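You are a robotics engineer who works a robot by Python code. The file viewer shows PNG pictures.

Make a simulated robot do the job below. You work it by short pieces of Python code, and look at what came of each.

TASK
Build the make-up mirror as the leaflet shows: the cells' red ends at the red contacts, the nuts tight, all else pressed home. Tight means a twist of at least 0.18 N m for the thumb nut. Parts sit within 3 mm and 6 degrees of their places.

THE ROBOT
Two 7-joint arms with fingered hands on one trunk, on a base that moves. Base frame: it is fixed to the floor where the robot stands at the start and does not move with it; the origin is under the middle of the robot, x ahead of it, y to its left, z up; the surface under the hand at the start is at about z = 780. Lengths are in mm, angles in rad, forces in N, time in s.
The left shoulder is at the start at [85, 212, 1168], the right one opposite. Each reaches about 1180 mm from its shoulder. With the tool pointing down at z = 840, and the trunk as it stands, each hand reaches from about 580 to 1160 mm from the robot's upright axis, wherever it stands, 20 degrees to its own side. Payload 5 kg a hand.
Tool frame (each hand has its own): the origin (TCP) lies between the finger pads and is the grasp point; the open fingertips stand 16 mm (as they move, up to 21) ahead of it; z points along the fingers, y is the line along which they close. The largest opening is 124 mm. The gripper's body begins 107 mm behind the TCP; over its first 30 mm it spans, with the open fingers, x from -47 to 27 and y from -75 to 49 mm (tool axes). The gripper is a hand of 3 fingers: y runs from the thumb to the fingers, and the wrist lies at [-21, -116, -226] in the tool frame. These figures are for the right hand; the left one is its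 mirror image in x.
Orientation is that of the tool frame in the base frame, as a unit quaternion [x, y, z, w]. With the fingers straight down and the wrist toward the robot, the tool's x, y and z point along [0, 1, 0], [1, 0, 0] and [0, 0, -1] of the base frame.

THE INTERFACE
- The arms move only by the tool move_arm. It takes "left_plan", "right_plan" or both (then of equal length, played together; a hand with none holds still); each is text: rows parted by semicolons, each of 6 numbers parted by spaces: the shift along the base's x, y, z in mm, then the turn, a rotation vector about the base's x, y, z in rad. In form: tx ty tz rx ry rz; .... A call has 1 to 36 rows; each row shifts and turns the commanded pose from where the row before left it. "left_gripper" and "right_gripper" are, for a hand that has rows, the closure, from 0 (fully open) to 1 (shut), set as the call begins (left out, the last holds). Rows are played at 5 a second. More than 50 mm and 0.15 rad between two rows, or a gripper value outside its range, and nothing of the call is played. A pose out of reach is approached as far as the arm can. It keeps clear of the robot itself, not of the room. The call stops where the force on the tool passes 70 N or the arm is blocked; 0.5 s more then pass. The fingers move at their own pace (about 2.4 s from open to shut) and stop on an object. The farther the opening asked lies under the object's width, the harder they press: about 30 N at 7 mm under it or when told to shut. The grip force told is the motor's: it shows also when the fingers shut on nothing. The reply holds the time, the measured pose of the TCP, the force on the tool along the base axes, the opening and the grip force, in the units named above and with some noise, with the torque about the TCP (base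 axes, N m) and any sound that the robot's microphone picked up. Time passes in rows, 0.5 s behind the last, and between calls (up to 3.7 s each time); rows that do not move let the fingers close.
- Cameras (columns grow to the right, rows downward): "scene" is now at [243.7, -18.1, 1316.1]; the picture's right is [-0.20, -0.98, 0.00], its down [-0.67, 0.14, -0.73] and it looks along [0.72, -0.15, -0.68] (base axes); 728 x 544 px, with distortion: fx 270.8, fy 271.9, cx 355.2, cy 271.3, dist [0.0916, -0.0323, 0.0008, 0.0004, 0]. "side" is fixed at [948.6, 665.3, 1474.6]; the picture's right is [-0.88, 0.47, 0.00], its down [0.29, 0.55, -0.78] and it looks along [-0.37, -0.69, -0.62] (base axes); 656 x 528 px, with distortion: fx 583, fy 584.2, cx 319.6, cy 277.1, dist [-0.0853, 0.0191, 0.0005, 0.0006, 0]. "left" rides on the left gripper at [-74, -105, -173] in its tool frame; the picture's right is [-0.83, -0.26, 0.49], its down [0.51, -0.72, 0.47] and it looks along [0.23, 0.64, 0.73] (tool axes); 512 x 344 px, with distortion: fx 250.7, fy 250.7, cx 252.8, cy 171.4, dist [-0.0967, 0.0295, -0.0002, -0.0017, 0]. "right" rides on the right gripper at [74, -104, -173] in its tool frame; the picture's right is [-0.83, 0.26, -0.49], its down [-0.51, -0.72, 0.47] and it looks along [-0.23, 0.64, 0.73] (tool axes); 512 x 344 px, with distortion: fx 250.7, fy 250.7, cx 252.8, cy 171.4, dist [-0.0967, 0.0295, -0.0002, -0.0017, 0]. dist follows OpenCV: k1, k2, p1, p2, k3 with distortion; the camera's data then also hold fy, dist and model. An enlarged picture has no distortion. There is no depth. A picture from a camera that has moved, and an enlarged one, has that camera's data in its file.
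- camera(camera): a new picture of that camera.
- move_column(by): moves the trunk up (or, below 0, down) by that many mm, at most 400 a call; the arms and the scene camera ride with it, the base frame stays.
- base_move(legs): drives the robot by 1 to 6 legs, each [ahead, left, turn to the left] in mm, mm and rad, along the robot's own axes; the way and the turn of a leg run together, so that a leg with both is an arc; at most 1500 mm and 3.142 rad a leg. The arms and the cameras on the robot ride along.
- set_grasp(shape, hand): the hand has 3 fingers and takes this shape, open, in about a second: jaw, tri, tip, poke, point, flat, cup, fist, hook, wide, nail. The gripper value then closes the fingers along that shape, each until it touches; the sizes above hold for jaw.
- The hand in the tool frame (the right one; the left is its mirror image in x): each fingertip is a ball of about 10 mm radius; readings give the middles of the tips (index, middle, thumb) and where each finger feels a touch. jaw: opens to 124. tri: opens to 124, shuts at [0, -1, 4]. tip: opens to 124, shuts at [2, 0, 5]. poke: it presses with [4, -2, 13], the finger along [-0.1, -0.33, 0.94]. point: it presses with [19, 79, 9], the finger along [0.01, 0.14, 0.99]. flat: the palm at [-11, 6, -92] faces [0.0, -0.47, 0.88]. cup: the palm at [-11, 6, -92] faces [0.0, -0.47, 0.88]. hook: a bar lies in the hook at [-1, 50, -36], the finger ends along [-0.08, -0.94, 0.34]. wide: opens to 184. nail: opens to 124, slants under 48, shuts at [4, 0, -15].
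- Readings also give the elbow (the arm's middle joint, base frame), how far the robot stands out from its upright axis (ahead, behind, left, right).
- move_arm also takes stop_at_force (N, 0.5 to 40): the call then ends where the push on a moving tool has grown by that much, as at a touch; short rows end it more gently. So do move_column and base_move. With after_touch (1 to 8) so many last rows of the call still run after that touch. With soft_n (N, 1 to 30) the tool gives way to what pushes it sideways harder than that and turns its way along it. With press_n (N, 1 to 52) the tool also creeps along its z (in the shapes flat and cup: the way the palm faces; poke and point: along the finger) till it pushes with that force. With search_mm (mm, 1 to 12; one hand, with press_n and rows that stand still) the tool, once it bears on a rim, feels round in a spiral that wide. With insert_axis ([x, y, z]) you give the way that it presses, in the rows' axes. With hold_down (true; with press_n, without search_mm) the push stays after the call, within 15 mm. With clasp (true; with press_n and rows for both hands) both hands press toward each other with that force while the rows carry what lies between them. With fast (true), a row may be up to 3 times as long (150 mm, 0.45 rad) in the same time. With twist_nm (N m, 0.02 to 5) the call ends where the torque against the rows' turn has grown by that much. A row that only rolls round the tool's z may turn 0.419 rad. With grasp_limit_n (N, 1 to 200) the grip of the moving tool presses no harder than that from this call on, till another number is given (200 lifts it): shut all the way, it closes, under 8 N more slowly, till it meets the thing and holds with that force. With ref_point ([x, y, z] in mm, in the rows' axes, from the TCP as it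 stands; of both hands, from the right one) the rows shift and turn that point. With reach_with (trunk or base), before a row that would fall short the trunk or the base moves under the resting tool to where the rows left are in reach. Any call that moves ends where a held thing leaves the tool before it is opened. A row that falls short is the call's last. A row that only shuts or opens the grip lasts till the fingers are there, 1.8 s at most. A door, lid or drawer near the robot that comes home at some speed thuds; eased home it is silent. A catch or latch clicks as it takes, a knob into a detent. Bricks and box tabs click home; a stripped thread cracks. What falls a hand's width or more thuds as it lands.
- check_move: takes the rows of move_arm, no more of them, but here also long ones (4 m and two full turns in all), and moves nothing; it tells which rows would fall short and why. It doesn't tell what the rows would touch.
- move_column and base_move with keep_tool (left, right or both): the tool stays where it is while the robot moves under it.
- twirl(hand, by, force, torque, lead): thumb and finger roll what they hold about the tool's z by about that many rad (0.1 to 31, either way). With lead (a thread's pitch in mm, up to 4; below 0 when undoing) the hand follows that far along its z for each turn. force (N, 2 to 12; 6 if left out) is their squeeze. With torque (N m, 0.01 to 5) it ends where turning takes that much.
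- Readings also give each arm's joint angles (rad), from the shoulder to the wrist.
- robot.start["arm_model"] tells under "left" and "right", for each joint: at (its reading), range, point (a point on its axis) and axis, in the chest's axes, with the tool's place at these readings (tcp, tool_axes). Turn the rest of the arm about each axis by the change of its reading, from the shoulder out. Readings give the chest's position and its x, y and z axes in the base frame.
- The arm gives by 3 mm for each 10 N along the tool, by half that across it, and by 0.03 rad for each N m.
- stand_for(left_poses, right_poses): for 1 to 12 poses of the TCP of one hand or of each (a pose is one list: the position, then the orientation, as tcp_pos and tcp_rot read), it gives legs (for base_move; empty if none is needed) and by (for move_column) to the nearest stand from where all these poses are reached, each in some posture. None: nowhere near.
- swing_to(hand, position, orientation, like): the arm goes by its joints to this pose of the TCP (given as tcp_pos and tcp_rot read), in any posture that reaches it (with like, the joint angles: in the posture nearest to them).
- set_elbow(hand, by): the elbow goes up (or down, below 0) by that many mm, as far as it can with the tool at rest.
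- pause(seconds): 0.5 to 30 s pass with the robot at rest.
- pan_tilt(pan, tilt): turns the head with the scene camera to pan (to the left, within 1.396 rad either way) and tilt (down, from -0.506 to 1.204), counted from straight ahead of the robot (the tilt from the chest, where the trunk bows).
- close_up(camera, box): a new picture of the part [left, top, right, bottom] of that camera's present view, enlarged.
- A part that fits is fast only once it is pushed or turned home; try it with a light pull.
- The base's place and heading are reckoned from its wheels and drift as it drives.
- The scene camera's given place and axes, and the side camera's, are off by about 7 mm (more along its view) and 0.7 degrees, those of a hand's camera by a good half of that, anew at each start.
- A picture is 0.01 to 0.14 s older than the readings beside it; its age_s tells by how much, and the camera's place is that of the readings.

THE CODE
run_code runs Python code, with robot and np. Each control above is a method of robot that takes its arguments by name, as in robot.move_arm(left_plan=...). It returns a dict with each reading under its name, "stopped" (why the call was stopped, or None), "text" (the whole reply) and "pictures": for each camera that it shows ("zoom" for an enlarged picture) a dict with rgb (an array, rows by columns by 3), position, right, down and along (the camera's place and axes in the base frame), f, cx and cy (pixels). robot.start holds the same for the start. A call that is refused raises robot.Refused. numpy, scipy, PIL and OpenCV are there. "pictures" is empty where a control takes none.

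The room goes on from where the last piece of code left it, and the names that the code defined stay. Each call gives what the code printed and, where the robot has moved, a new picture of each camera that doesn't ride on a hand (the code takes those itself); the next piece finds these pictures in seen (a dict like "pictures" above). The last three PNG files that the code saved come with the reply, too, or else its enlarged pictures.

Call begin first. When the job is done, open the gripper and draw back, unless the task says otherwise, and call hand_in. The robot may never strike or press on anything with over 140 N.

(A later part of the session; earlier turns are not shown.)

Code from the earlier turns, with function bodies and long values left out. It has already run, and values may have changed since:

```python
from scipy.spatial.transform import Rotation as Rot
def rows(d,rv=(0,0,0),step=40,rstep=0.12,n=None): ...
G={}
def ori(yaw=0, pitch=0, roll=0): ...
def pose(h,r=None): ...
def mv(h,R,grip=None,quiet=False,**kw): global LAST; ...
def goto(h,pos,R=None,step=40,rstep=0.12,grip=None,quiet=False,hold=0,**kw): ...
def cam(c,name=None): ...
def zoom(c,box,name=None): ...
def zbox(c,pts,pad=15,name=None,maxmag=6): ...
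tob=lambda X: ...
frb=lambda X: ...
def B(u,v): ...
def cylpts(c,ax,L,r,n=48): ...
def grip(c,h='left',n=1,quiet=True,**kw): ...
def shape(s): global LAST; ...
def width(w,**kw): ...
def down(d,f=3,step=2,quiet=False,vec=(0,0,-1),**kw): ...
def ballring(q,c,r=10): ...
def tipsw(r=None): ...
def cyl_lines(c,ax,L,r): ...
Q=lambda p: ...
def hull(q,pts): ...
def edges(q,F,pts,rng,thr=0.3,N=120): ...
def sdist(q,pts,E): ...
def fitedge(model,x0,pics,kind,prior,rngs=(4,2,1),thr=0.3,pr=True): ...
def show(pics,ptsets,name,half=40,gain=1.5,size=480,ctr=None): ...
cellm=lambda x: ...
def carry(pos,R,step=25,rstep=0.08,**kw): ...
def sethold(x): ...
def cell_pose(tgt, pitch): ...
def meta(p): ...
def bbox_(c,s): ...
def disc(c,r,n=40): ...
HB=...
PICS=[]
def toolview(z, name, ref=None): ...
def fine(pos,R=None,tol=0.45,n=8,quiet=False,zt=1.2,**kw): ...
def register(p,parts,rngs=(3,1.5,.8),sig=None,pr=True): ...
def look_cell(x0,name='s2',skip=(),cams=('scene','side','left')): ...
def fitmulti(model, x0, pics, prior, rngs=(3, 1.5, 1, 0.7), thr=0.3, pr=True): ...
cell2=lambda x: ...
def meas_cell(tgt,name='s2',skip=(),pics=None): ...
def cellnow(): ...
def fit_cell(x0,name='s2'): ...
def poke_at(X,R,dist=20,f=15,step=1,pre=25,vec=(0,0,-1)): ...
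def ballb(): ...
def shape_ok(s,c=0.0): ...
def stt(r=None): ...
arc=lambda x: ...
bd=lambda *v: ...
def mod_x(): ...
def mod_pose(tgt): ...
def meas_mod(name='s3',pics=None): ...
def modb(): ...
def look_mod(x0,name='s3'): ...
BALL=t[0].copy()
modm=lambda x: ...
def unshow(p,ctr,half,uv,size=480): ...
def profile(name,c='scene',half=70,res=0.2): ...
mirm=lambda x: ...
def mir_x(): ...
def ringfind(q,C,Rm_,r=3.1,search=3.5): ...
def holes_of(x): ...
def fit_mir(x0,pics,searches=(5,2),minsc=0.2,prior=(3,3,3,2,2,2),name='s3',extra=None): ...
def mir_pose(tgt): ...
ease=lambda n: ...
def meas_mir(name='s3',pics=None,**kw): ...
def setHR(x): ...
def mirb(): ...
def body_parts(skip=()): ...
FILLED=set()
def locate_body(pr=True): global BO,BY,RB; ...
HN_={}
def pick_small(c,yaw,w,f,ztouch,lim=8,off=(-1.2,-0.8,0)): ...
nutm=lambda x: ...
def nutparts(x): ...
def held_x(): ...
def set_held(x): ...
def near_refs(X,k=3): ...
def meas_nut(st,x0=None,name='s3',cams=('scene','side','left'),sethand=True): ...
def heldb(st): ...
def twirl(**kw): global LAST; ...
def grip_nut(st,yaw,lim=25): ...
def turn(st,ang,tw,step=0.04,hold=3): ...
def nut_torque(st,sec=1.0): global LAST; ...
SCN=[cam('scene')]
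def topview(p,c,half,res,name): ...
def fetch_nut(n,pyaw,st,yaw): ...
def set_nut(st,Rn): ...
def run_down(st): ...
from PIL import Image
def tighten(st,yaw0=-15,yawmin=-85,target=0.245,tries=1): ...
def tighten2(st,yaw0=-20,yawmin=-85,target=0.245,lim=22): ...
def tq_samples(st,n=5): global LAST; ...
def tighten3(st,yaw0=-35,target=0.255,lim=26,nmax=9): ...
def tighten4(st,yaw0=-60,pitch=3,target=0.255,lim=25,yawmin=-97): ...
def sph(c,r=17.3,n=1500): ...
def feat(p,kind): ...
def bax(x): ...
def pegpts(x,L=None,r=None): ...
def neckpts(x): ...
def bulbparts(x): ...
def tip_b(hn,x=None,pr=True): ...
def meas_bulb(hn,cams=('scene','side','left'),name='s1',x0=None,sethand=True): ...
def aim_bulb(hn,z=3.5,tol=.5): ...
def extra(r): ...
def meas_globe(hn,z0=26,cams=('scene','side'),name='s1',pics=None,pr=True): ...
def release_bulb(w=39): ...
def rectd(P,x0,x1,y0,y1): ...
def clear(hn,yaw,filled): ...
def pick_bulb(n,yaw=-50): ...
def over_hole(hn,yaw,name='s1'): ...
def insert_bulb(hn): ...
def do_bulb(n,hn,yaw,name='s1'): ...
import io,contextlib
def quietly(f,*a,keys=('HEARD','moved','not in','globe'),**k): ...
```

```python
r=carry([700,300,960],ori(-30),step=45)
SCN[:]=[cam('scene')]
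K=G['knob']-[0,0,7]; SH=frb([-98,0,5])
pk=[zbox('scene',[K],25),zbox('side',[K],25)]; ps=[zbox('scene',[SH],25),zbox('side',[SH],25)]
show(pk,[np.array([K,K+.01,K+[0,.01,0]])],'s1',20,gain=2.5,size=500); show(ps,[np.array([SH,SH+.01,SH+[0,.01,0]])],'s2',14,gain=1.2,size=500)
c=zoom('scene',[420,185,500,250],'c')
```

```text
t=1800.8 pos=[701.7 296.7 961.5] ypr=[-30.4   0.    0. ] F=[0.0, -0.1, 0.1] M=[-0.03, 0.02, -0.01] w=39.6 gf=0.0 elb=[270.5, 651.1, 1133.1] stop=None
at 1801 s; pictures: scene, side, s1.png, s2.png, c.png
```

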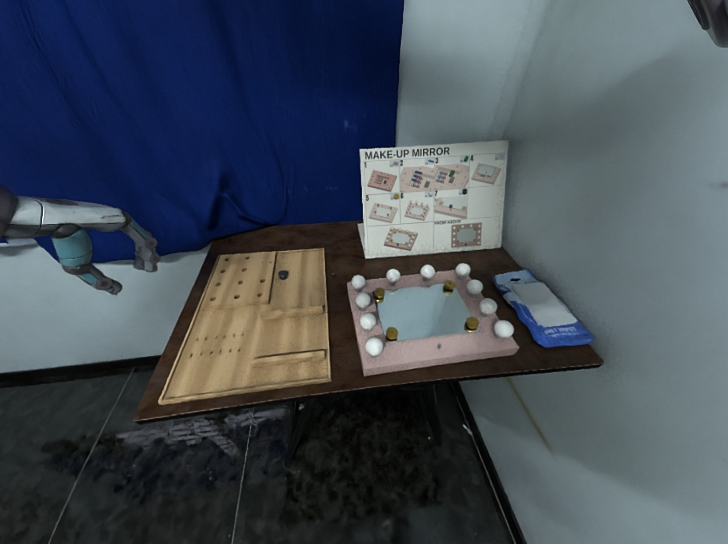

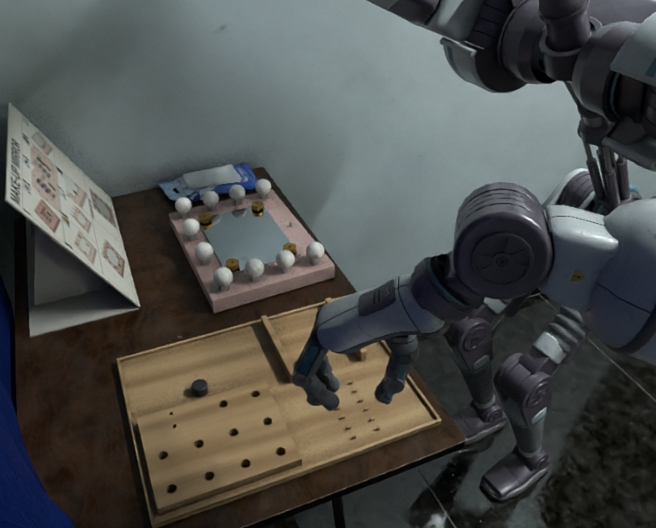

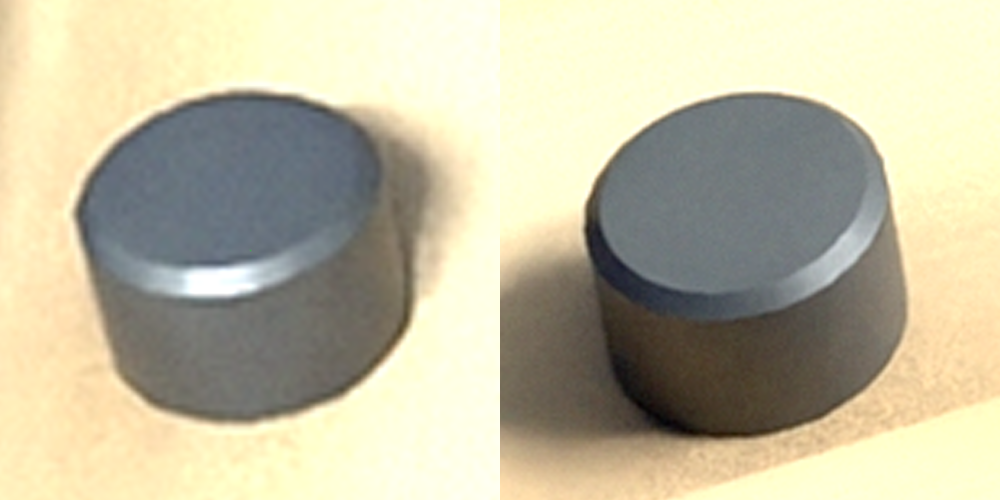

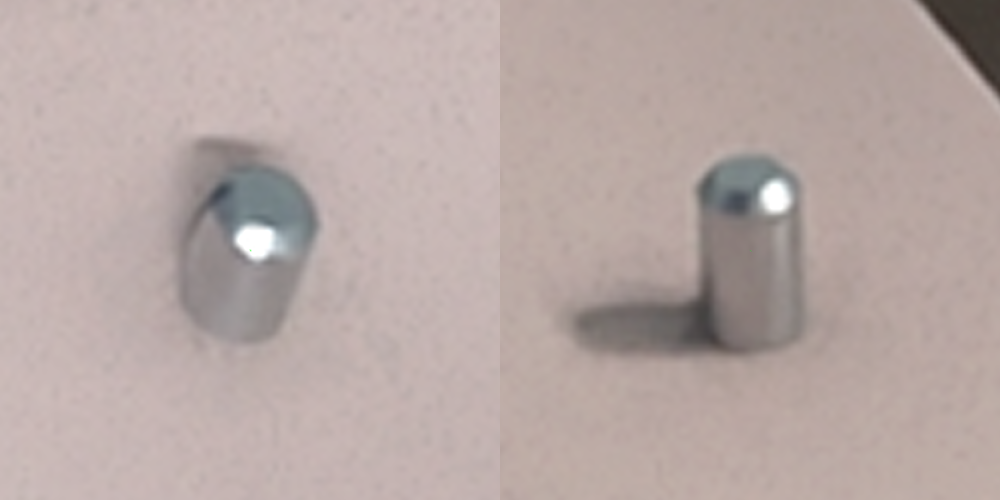

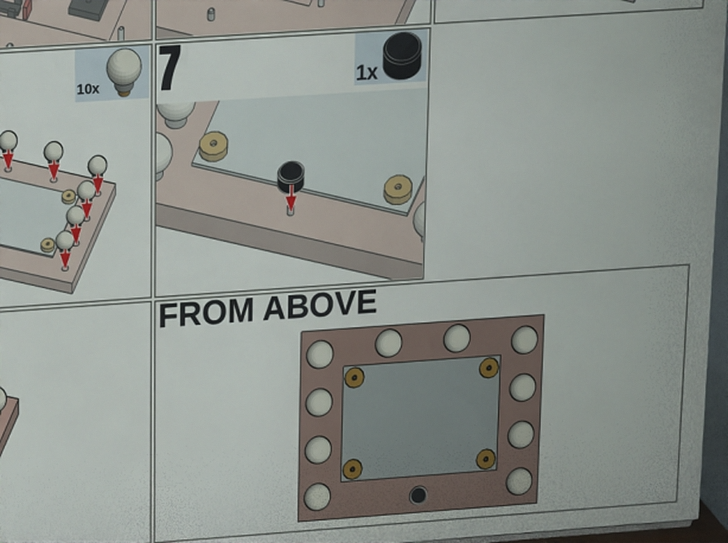

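```python
KN=dict(r=12.,h=15.,ch=1.4)
def knobpts(x,r=None,h=None):
    r=r or KN['r']; h=h or KN['h']; ax=bax(x); c=np.array(x[:3]); ch=KN['ch']
    return np.vstack([cylpts(c-ax*ch/2,ax,h-ch,r),cylpts(c+ax*h/2,ax,0.01,r-ch)])
x=fitmulti(lambda x:[(knobpts(np.r_[x[:3],0,0],x[3],x[4]),'dark',1)],[*K,12,15],pk,[2,2,2,2,2],rngs=(3,2,1.2,.8),thr=.2); print(x.round(2))
show(pk,[knobpts(np.r_[x[:3],0,0],x[3],x[4])],'s1',20,gain=2,size=500)
KX=x.copy()
def shaftpts(c,h=10.5): return np.vstack([cylpts(np.array(c)+[0,0,(h-1.2)/2],[0,0,1],h-1.2,3),cylpts(np.array(c)+[0,0,h],[0,0,1],.01,1.9)])
show(ps,[shaftpts(frb([-98,0,0]))],'s2',14,gain=1.2,size=500)
```

```text
   inliers [('scene', 0, 108, 117), ('side', 0, 115, 120)]
[828.53  57.86 792.86  11.95  15.1 ]
at 1801 s; pictures: s1.png, s2.png
```

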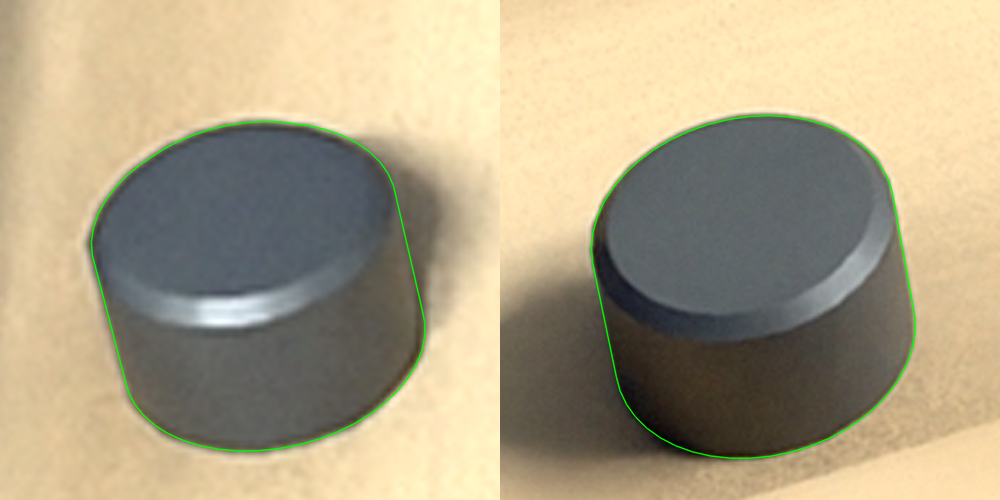

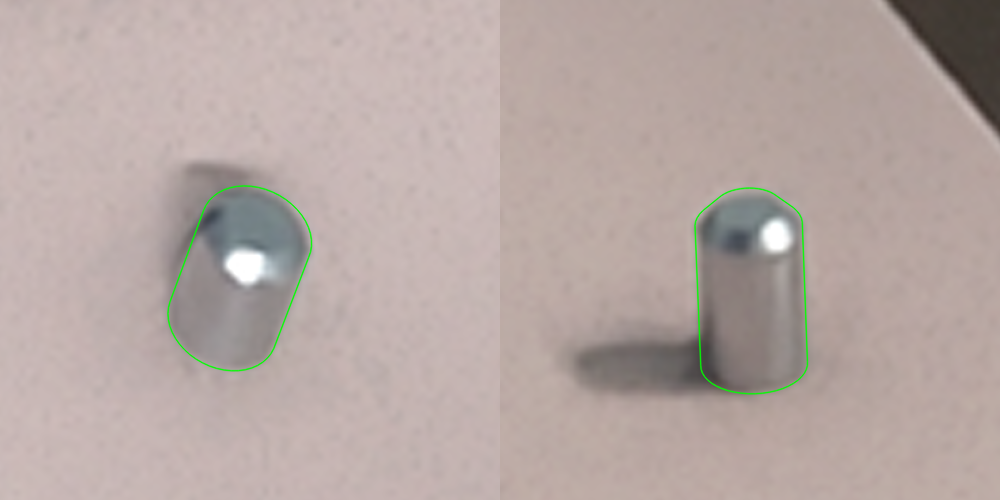

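```python
width(30); r=width(30); print(r['left_fingertips'])
R=ori(-18); carry([828,57,900],R,step=45)
r=pick_small(KX[:3],-18,30,2.5,802.5,lim=7,off=(0,1.35,0))
print(HN_)
SHF=(-98,0)
def meas_knob(x0=None,cams=('scene','side','left'),name='s1',sethand=True):
    x0=held_x() if x0 is None else np.array(x0,float); S=frb([*SHF,0])
    pics=[zbox(k,[x0[:3],S],22) for k in cams]; PICS[:]=pics
    x=fitmulti(lambda x:[(knobpts(x),'dark',1)],x0,[a for a in pics if a['cam']!='left'],[2,2,2,3,3],rngs=(3,2,1.2,.8),thr=.2)
    print('knob off',(tob(x[:3])-[*SHF,0]).round(2),'tilt',x[3:].round(1),'moved',(x-x0).round(1))
    if sethand: set_held(x)
    show(pics,[knobpts(x),shaftpts(S,10)],name,30,gain=1.4,ctr=x[:3]-[0,0,6]); return x
if r.get('left_touch') and all(k is not None for k in r['left_touch']):
    mv('left',rows([0,0,45],step=25),quiet=True)
    Rn=ori(-75); tp=frb([*SHF,32])-Rn.apply(HN_['c'])
    r=carry([tp[0],tp[1],910],Rn,step=35)
    goto('left',tp,Rn,step=15); SCN[:]=[cam('scene')]
    x=meas_knob()
```

```text
[[-12.5, 24.0, 4.7], [11.9, 23.7, 4.8], [0.2, -25.3, 2.9]]
t=1804.5 pos=[826.3  56.6 900.1] ypr=[-17.8  -0.    0.4] F=[0.2, -1.0, 0.5] M=[0.03, 0.0, 0.04] w=29.2 gf=0.0 elb=[475.3, 475.6, 1084.8] stop=None
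it 5 err [-0.4 -0.9  2. ] t=1813.6 pos=[826.8  57.4 808.5] ypr=[-18.1  -0.2   0.3] F=[-0.1, 0.3, 0.9] M=[0.02, 0.02, 0.01] w=29.2 gf=0.0 elb=[462.2, 473.0, 1042.5] stop=None
t=1815.6 pos=[827.8  57.6 802.4] ypr=[-18.   -0.2   0. ] F=[1.0, 0.3, 2.4] M=[0.01, 0.01, 0.0] w=27.3 gf=0.0 elb=[462.7, 472.8, 1040.1] stop=stopped in row 8 (left hand): the force on the tool changed by as much as was asked; the commanded pose now lies on the row's line, as far along as the tool got
   left_touch: [-, -, [-4.8, -29.8, 16.8]]
   stopped in row 8 (left hand): the force on the tool changed by as much as was asked; the commanded pose now lies on the row's line, as far along as the tool got
t=1818.5 pos=[826.5  58.2 802.8] ypr=[-18.   -0.2   0. ] F=[0.0, -0.6, 2.6] M=[0.03, 0.05, 0.0] w=14.1 gf=6.6 elb=[462.7, 472.8, 1040.1] stop=None
   left_touch: [[-7.8, 7.8, 5.6], [9.1, 8.5, 4.5], [0.0, -14.4, 7.3]]
[[-12.1, 14.5, 5.1], [13.0, 16.1, 4.8], [-0.2, -20.6, 3.7]]
t=1820.2 pos=[827.4  58.7 861.8] ypr=[-18.   -0.2   0. ] F=[0.7, 0.0, -0.8] M=[-0.02, -0.01, -0.02] w=13.1 gf=4.6 elb=[469.2, 478.1, 1067.5] stop=None
   left_touch: [[-7.8, 8.8, 4.9], [7.1, 8.5, 4.7], [1.4, -12.8, 3.4]]
[[-12.7, 15.7, 5.7], [13.0, 16.1, 4.8], [-0.2, -20.6, 3.7]] [0.302 2.007 9.948]
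{'c': array([0.302, 2.007, 9.948]), 'ax': array([ 0.   ,  0.003, -1.   ])}
t=1824.6 pos=[ 516.1 -253.3  910.5] ypr=[-75.2   0.1   0. ] F=[-0.5, 0.2, -0.5] M=[0.0, -0.01, 0.06] w=15.1 gf=4.8 elb=[544.3, 301.5, 1070.1] stop=None
   left_touch: [[-7.6, 8.8, 5.2], [8.1, 8.7, 4.8], [0.8, -11.9, 4.3]]
t=1825.7 pos=[ 519.5 -253.2  853.2] ypr=[-75.2   0.2  -0.1] F=[0.5, 0.2, -0.4] M=[-0.01, -0.01, 0.03] w=15.1 gf=5.0 elb=[533.7, 308.5, 1034.5] stop=None
   left_touch: [[-8.2, 9.1, 4.5], [8.0, 8.6, 4.5], [1.1, -12.9, 3.9]]
   inliers [('scene', 0, 31, 46), ('side', 0, 57, 76)]
knob off [ 0.61  2.04 34.24] tilt [-0.4  1.8] moved [ 0.3  2.7  1.1 -0.6  1.5]
at 1826 s; pictures: scene, side, s1.png
```

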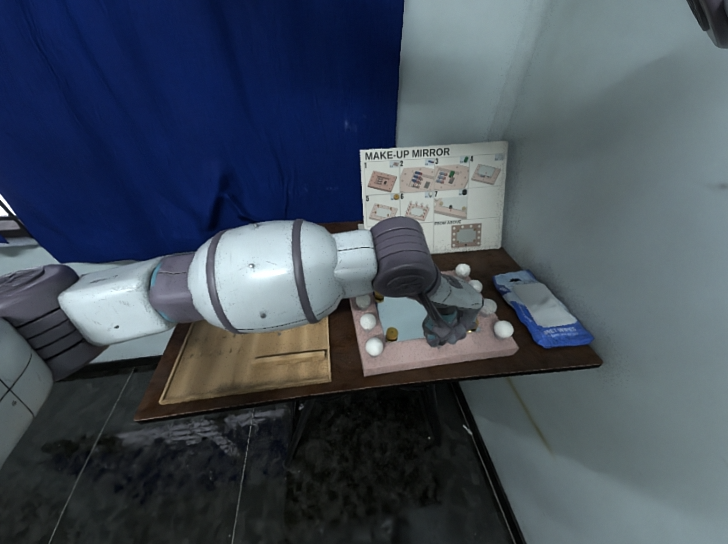

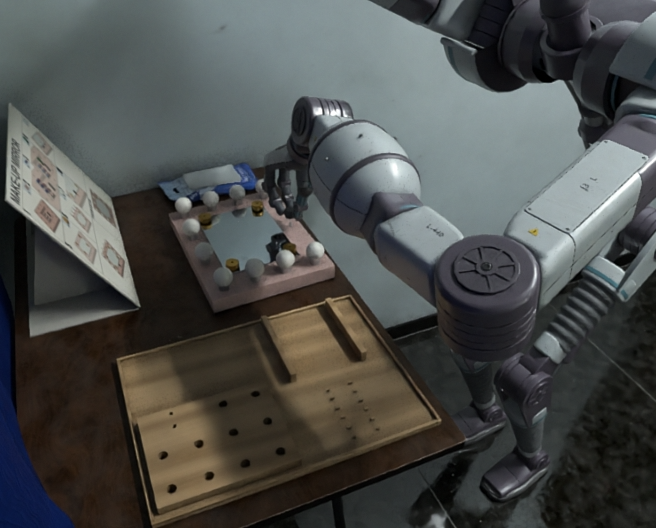

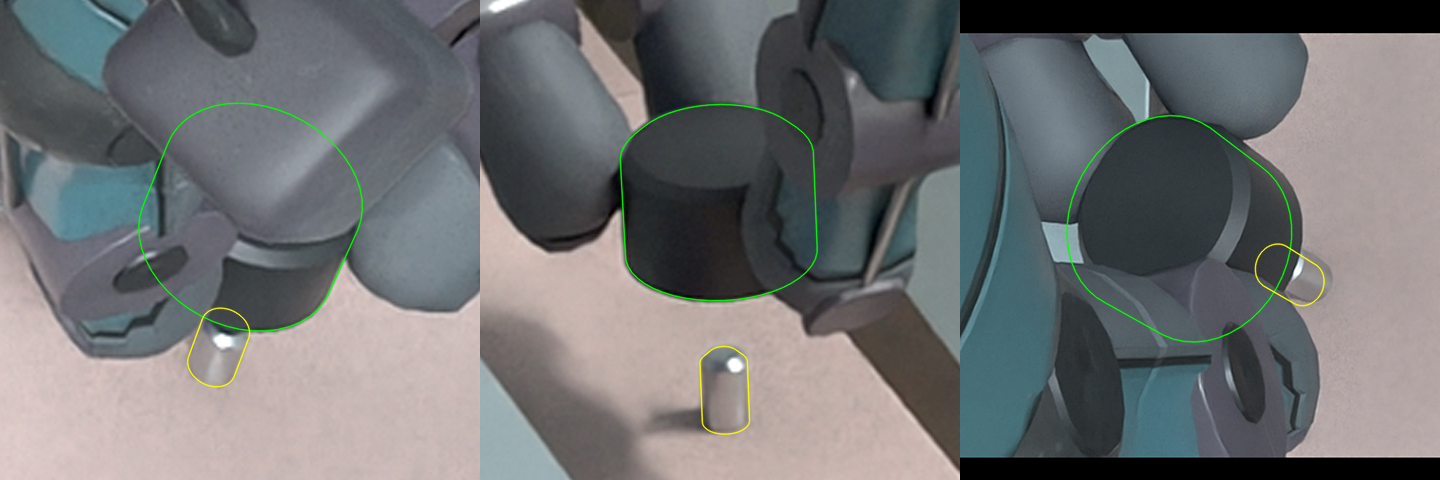

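```python
p,R=pose('left'); ax=R.apply(HN_['ax']); Rn=Rot.from_rotvec(0.7*np.cross(ax,[0,0,1.]))*R
tl=HN_['c']-HN_['ax']*7.5
fine(frb([*SHF,13.5])-Rn.apply(tl),Rn,tol=.45,n=9); heldb(SHF)
r=down(14,3,.7); heldb(SHF); print(r['left_fingertips'])
x=meas_knob()
```

```text
it 4 err [-0.1  0.2  0.5] t=1827.7 pos=[ 518.7 -254.9  840.5] ypr=[-75.2  -0.8  -0.4] F=[-0.7, -0.2, -0.9] M=[-0.02, -0.03, 0.01] w=13.7 gf=5.1 elb=[532.2, 306.4, 1028.6] stop=None
   left_touch: [[-7.9, 9.1, 5.4], [7.6, 9.0, 5.6], [1.0, -11.9, 4.1]]
held off [-0.1  0.1 21.5]
t=1830.2 pos=[ 519.6 -254.4  836.2] ypr=[-75.2  -0.8  -0.6] F=[-1.0, 0.5, 0.7] M=[0.01, 0.01, 0.01] w=13.7 gf=6.6 elb=[530.6, 308.7, 1024.7] stop=stopped in row 10 (left hand): the force on the tool changed by as much as was asked; the commanded pose now lies on the row's line, as far along as the tool got
   left_touch: [[-7.6, 8.0, 5.2], [8.4, 9.1, 5.0], [1.4, -11.7, 4.0]]
   stopped in row 10 (left hand): the force on the tool changed by as much as was asked; the commanded pose now lies on the row's line, as far along as the tool got
held off [ 0.8  0.7 17.2]
[[-11.9, 14.5, 5.4], [11.7, 16.4, 4.7], [0.1, -20.3, 3.8]]
   inliers [('scene', 0, 31, 35), ('side', 0, 55, 76)]
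knob off [ 0.33  0.13 16.22] tilt [1.6 0.2] moved [-0.5 -0.5 -1.   1.8 -0.5]
at 1830 s; pictures: scene, side, s1.png
```

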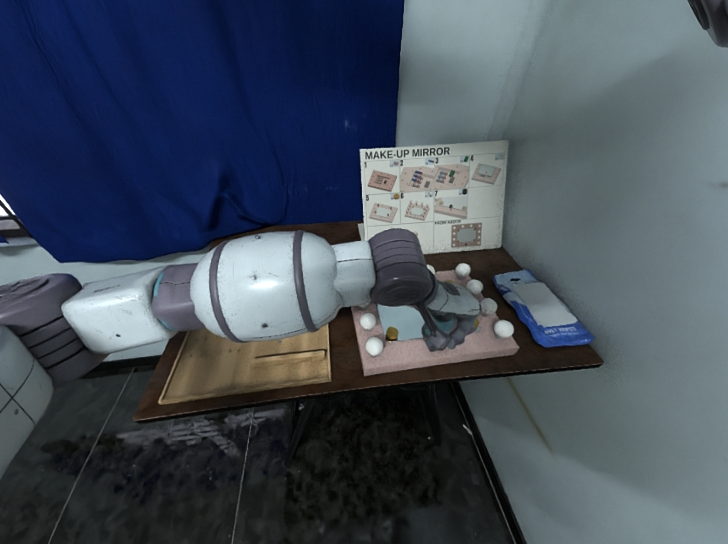

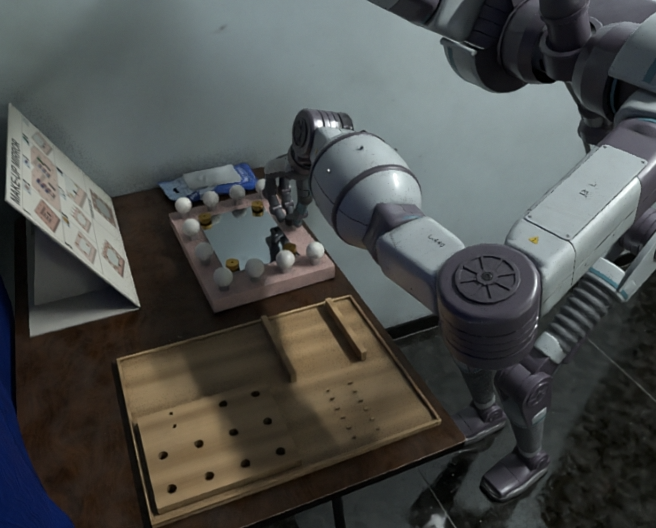

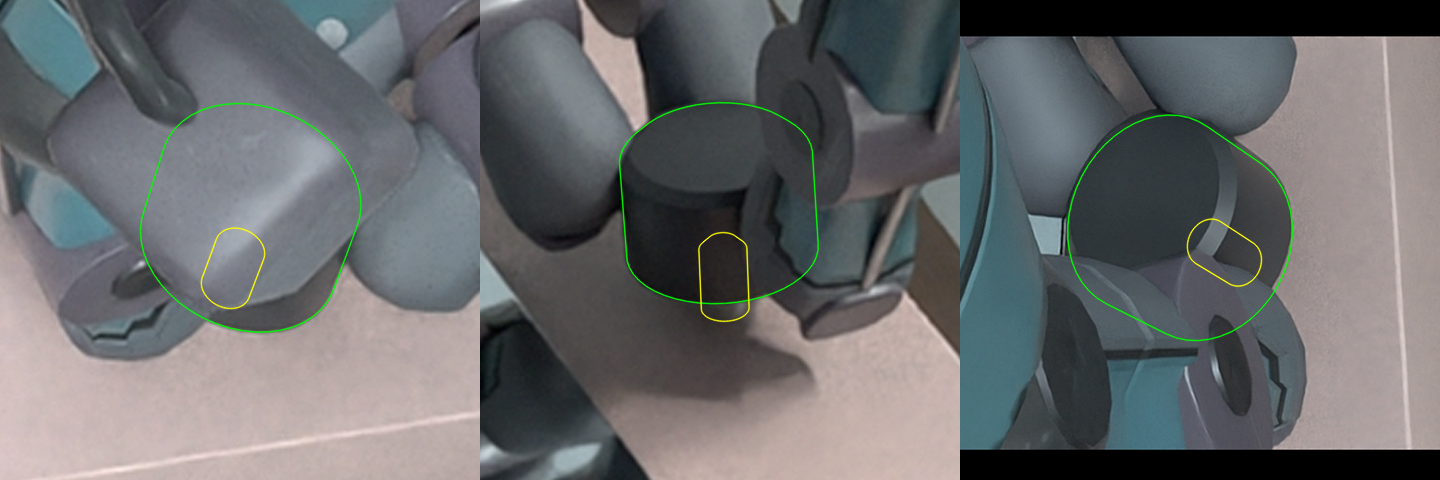

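```python
r=grip(1.0,n=2,quiet=True,grasp_limit_n=10)
r=down(9,6,.7); heldb(SHF); print(r['left_fingertips'],extra(r))
x=meas_knob()
```

```text
t=1833.8 pos=[ 518.6 -255.5  826.7] ypr=[-75.1  -0.8  -0.4] F=[-0.3, 0.8, 3.7] M=[0.1, 0.05, -0.01] w=14.5 gf=9.8 elb=[527.6, 307.9, 1020.1] stop=None
   left_touch: [[-7.3, 8.6, 4.7], [7.6, 8.6, 3.7], [-0.9, -15.0, 6.8]]
held off [-0.6 -1.   6.7]
[[-13.1, 14.4, 4.2], [11.7, 16.4, 4.7], [-0.1, -19.6, 3.2]] []
   inliers [('scene', 0, 26, 28), ('side', 0, 53, 70)]
knob off [0.06 0.37 8.22] tilt [-0.1 -1.7] moved [ 0.7  1.3  1.5 -1.6 -2. ]
at 1834 s; pictures: scene, side, s1.png
```

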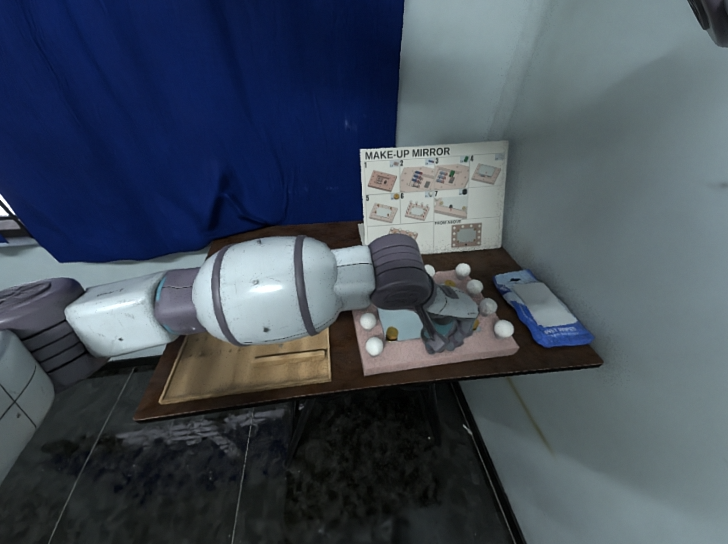

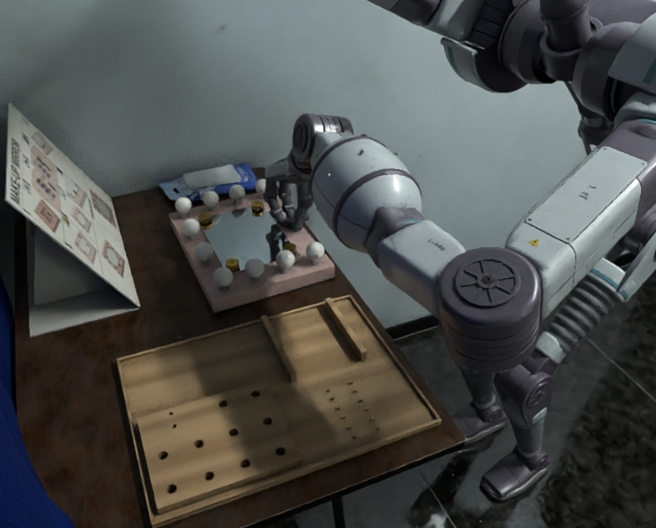

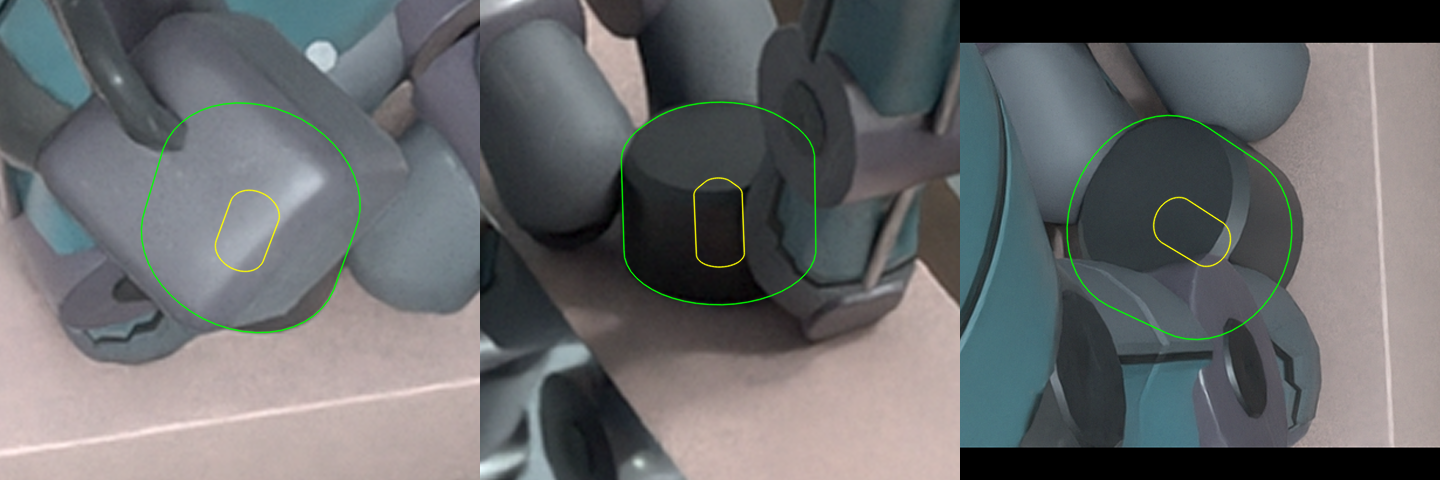

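```python
mv('left',rows([0,0,1],n=1),quiet=True); width(30)
mv('left',rows([0,0,20],step=7)+rows([0,0,90],step=30))
x=meas_knob([*frb([*SHF,8.2]),0,0],cams=('scene','side'),sethand=False,name='s2')
grip(0.0); grip(0.0)
t=shape_ok('poke',0.0); print(t, BALL)
Rp=ori(-60,13); tp=frb([*SHF,15.7+10+14])-Rp.apply(BALL)
goto('left',tp+[0,0,40],Rp,step=25,quiet=True); fine(tp,Rp,tol=.7,n=6); print(ballb())
pics=[zbox(k,[frb([*SHF,25])],35) for k in ('scene','side')]
show(pics,[knobpts(x)]+[sph(t_,10) for t_ in tipsw()],'s1',50,gain=1.4,ctr=frb([*SHF,30]))
```

```text
t=1838.0 pos=[ 518.7 -253.3  939.4] ypr=[-75.1  -0.8  -0.3] F=[0.4, -0.3, -0.7] M=[0.0, 0.01, 0.02] w=31.5 gf=0.1 elb=[550.3, 300.3, 1081.1] stop=None
   inliers [('scene', 0, 118, 120), ('side', 0, 113, 120)]
knob off [ 0.07 -0.32  8.19] tilt [ 0.2 -1.2] moved [ 0.1 -0.3 -0.   0.2 -1.2]
[[ -4.3   1.2   4.2]
 [ 13.2  -4.7 -55.7]
 [ -9.6  -4.7 -47.8]] [-4.2  1.2  3.6]
it 5 err [ 1.2 -0.5  0.9] t=1847.9 pos=[ 523.7 -251.   853.9] ypr=[-59.8 -12.8  -0. ] F=[-0.5, 1.1, -0.4] M=[0.0, 0.0, -0.05] w=0.0 gf=0.0 elb=[506.5, 336.9, 982.8] stop=None
ball bottom (body) [-96.8  -0.6  30. ]
[-96.798  -0.623  29.971]
at 1848 s; pictures: scene, side, s2.png, s1.png
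```

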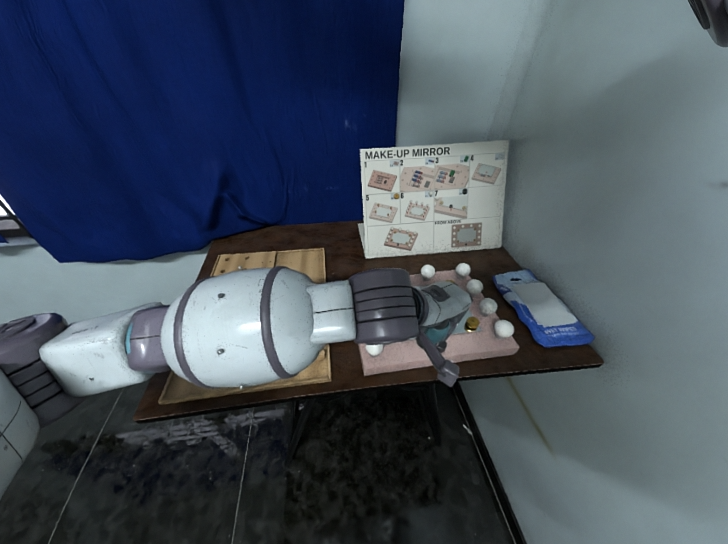

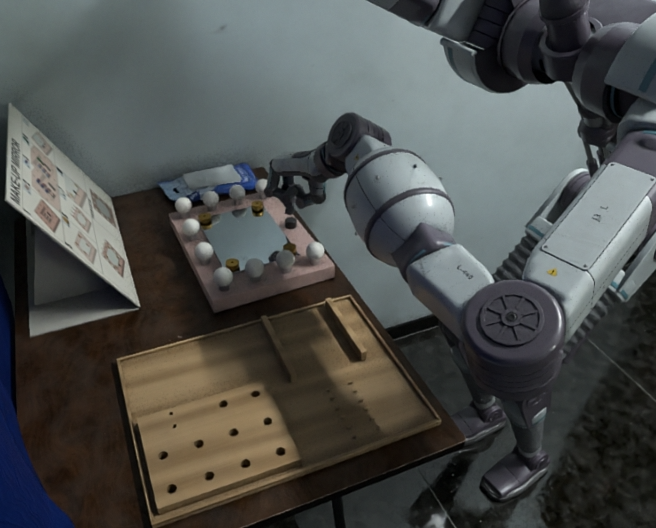

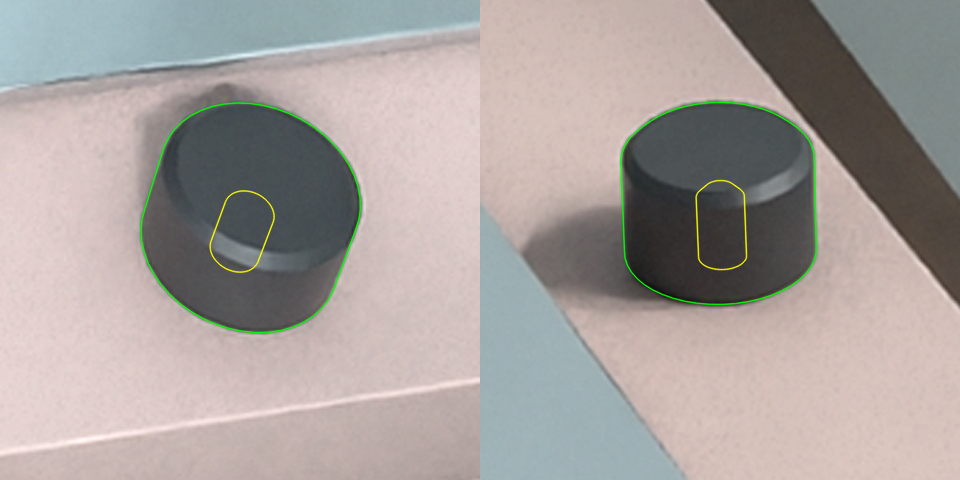

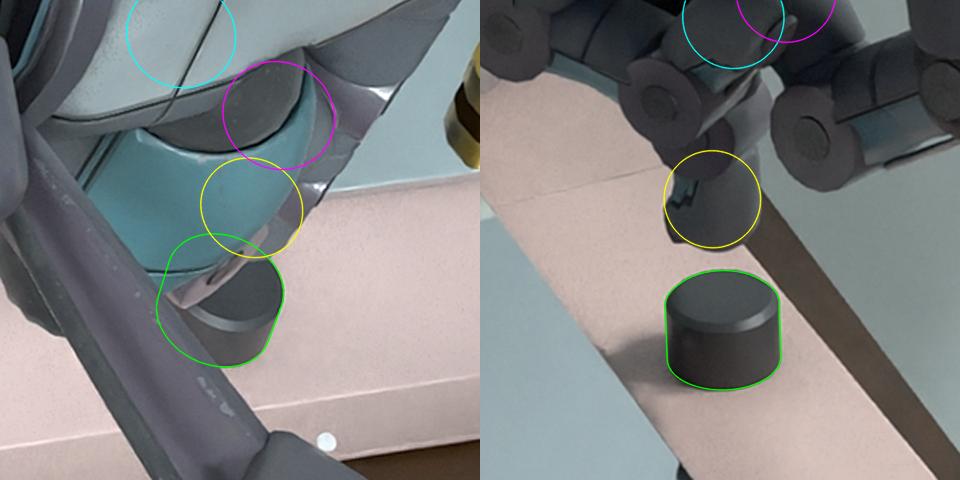

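```python
r=mv('left',rows([-1.2,0.5,-9],step=3),stop_at_force=3)
r=down(16,20,1); print(extra(r)); ballb()
mv('left',rows([0,0,15],step=5)+rows([0,0,70],step=25))
r=carry([600,100,960],ori(-40,5),step=40)
SCN[:]=[cam('scene')]
x=meas_knob([*frb([*SHF,7.8]),0,0],cams=('scene','side'),sethand=False,name='s2')
```

```text
t=1849.1 pos=[ 522.6 -250.7  844.2] ypr=[-59.8 -12.8  -0. ] F=[0.0, -0.8, -0.5] M=[0.0, 0.01, 0.01] w=0.0 gf=0.1 elb=[504.4, 337.1, 976.2] stop=None
t=1852.8 pos=[ 522.2 -250.3  839.5] ypr=[-59.7 -13.1  -0.2] F=[-0.2, -0.3, 3.7] M=[-0.06, 0.02, -0.01] w=0.0 gf=0.0 elb=[503.6, 336.8, 969.6] stop=stopped in row 16 (left hand): the force on the tool changed by as much as was asked; the commanded pose now lies on the row's line, as far along as the tool got
   left_touch: [[-8.8, 5.8, 15.1], -, -]
   heard: snap
   stopped in row 16 (left hand): the force on the tool changed by as much as was asked; the commanded pose now lies on the row's line, as far along as the tool got
['heard: snap']
ball bottom (body) [-98.3  -0.   15.6]
t=1854.5 pos=[ 521.  -251.2  925.2] ypr=[-59.8 -12.9   0.1] F=[-1.0, -0.5, 0.0] M=[0.01, -0.02, 0.02] w=0.0 gf=0.1 elb=[525.1, 325.5, 1023.1] stop=None
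t=1857.1 pos=[600.4 101.5 957.6] ypr=[-40.   -5.   -0.1] F=[0.0, 0.4, 0.0] M=[0.0, 0.04, -0.02] w=0.0 gf=0.0 elb=[344.8, 610.9, 1102.4] stop=None
   inliers [('scene', 0, 113, 120), ('side', 0, 114, 120)]
knob off [0.06 0.12 8.45] tilt [ 0.3 -2. ] moved [ 0.1  0.1  0.6  0.3 -2. ]
at 1857 s; pictures: scene, side, s2.png
```

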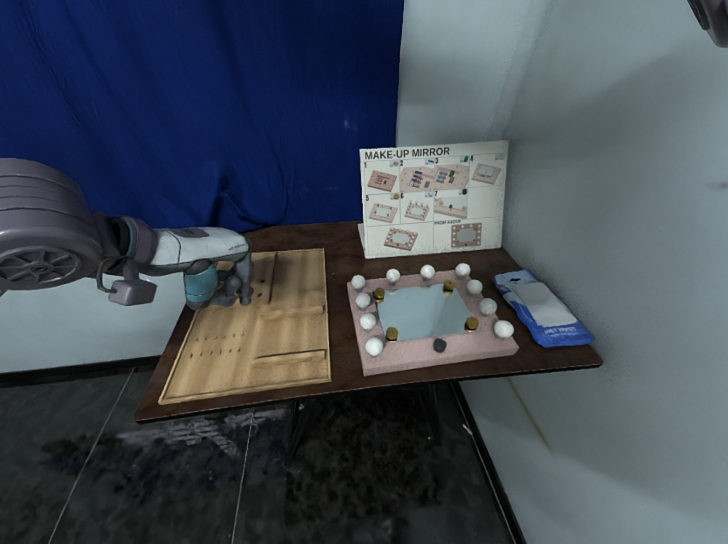

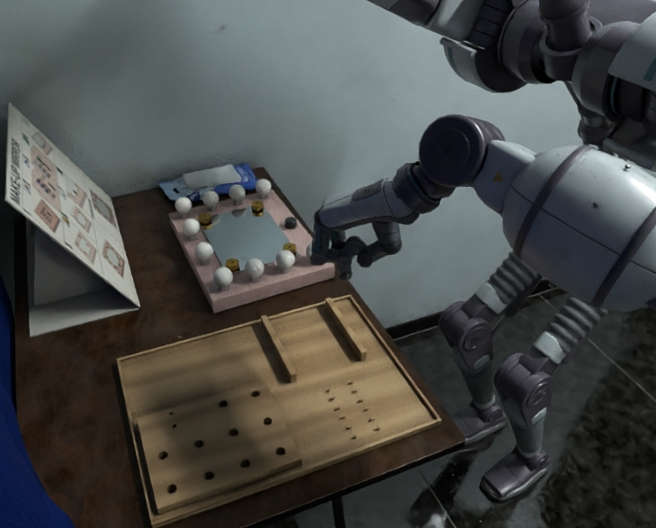

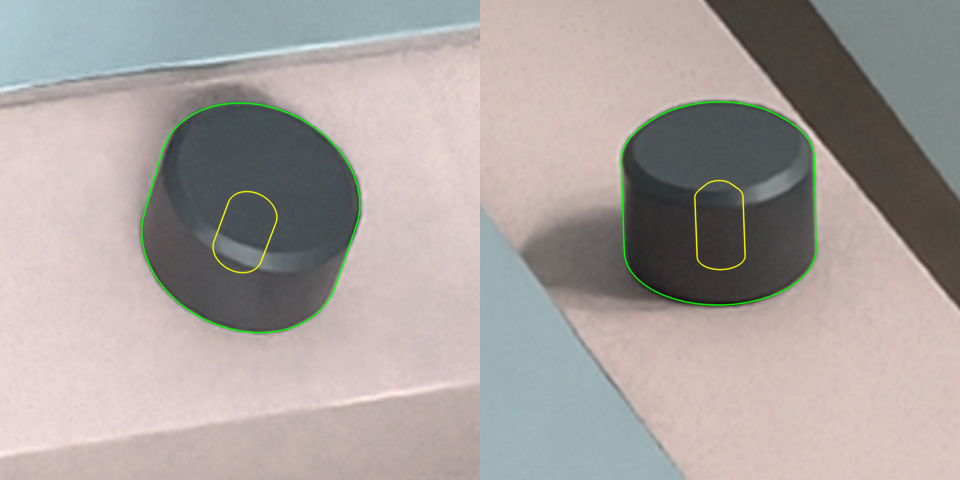

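```python
r=carry([620,380,1020],ori(-10,0),step=40)
shape('jaw'); grip(0.0,grasp_limit_n=200); r=grip(0.0); print(r['left_grip_width'],r['left_fingertips'],r['right_grip_width'])
SCN[:]=[cam('scene')]
cs=[frb([a_,b__,z_]) for a_ in (115,-115) for b__ in (152,-152) for z_ in (-20,40)]
pf=[zbox('scene',cs,6,'a'),zbox('side',cs,6,'b')]
for h in HB: meas_globe(h,26.3,name=None,pics=pf,pr=False)
for s in [(-58,89),(58,-89),(-58,-89),(58,89)]:
    x=fitmulti(nutparts,[*frb([*s,12.2]),0,0],pf,[2,2,2,3,3],rngs=(2,1.2,.8),thr=.25,pr=False); print(s,(tob(x[:3])-[*s,0]).round(2),x[3:].round(1))
s0=np.asarray(robot.start['pictures']['side']['rgb']); s1=np.asarray(cam('side')['rgb'])
Image.fromarray(np.hstack([s0,s1])).save('c.png')
```

```text
t=1859.4 pos=[ 620.8  378.3 1020.5] ypr=[-9.8  0.2 -0.1] F=[0.3, 0.8, -0.4] M=[0.01, 0.02, 0.0] w=0.0 gf=0.0 elb=[163.3, 682.9, 1169.2] stop=None
118.0 [[-7.7, 70.3, 4.4], [15.5, 72.1, 5.2], [-0.4, -72.3, 2.0]] 123.9
hL1 globe [-0.38  0.81 26.94]
hL2 globe [ 0.   -0.16 26.16]
hL3 globe [-0.3  -0.42 26.11]
hL4 globe [-0.55  0.31 26.47]
hT1 globe [ 0.2   0.23 26.57]
hT2 globe [ 0.04  0.21 26.64]
hR1 globe [ 0.18  0.07 26.61]
hR2 globe [ 0.   -0.05 26.49]
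hR3 globe [ 0.03 -0.3  26.17]
hR4 globe [-0.19  0.18 26.66]
(-58, 89) [ 0.02  0.06 12.24] [0.8 0.4]
(58, -89) [ 0.04  0.2  12.66] [2.5 0.3]
(-58, -89) [-0.1   0.13 12.38] [-0.6 -0. ]
(58, 89) [ 0.1  -0.05 12.3 ] [ 0.3 -0.3]
at 1866 s; pictures: scene, side, a.png, b.png, c.png
```

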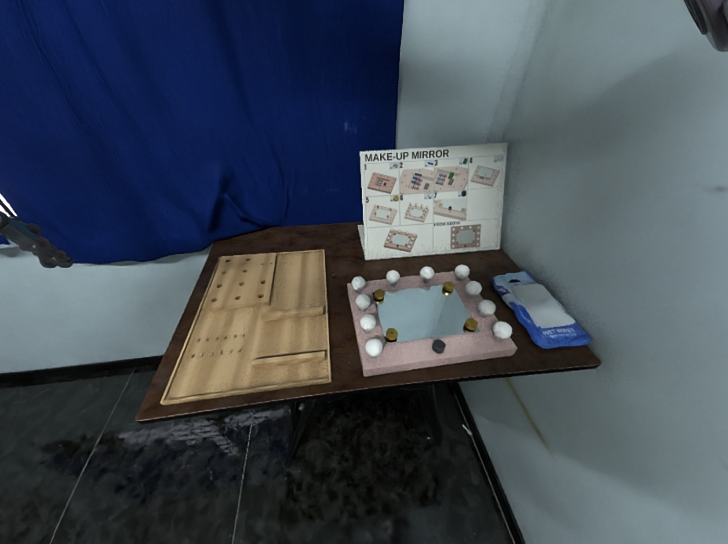

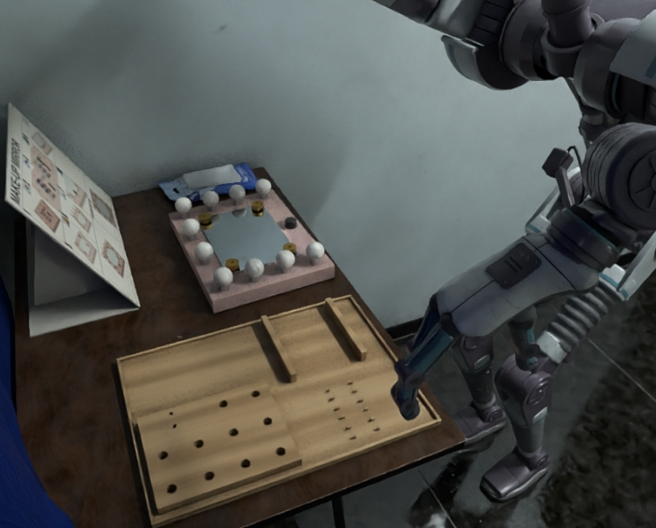

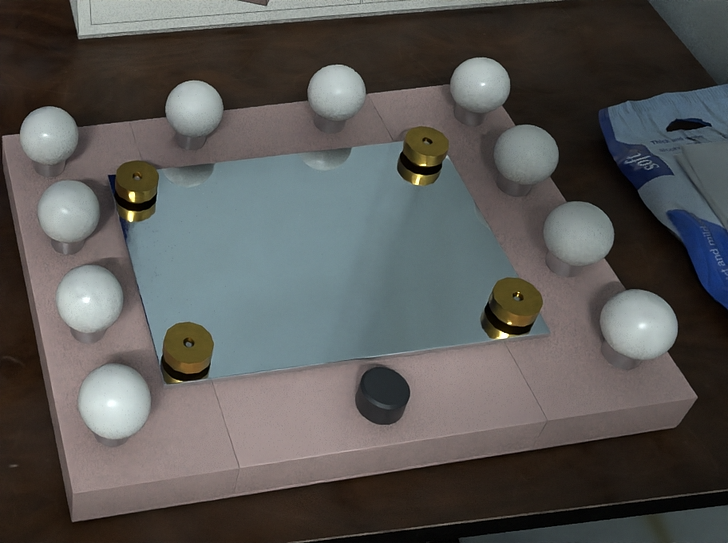

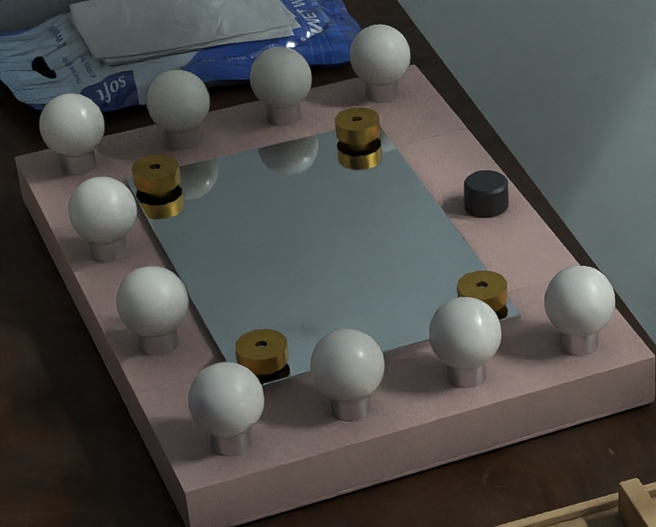

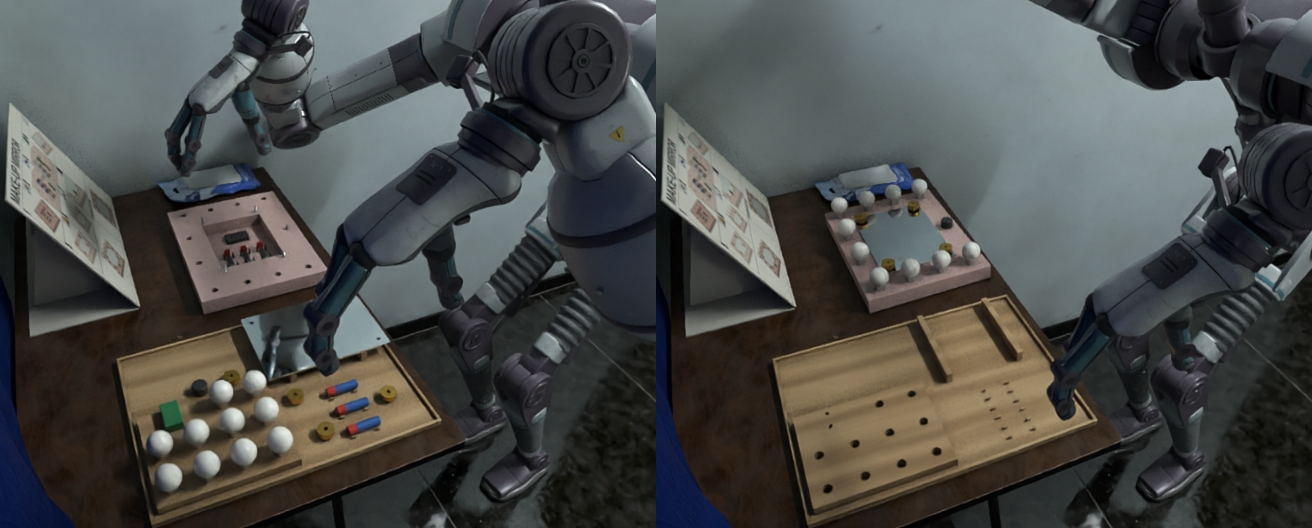

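Request:
hand_in()

```text
Handed in.
```

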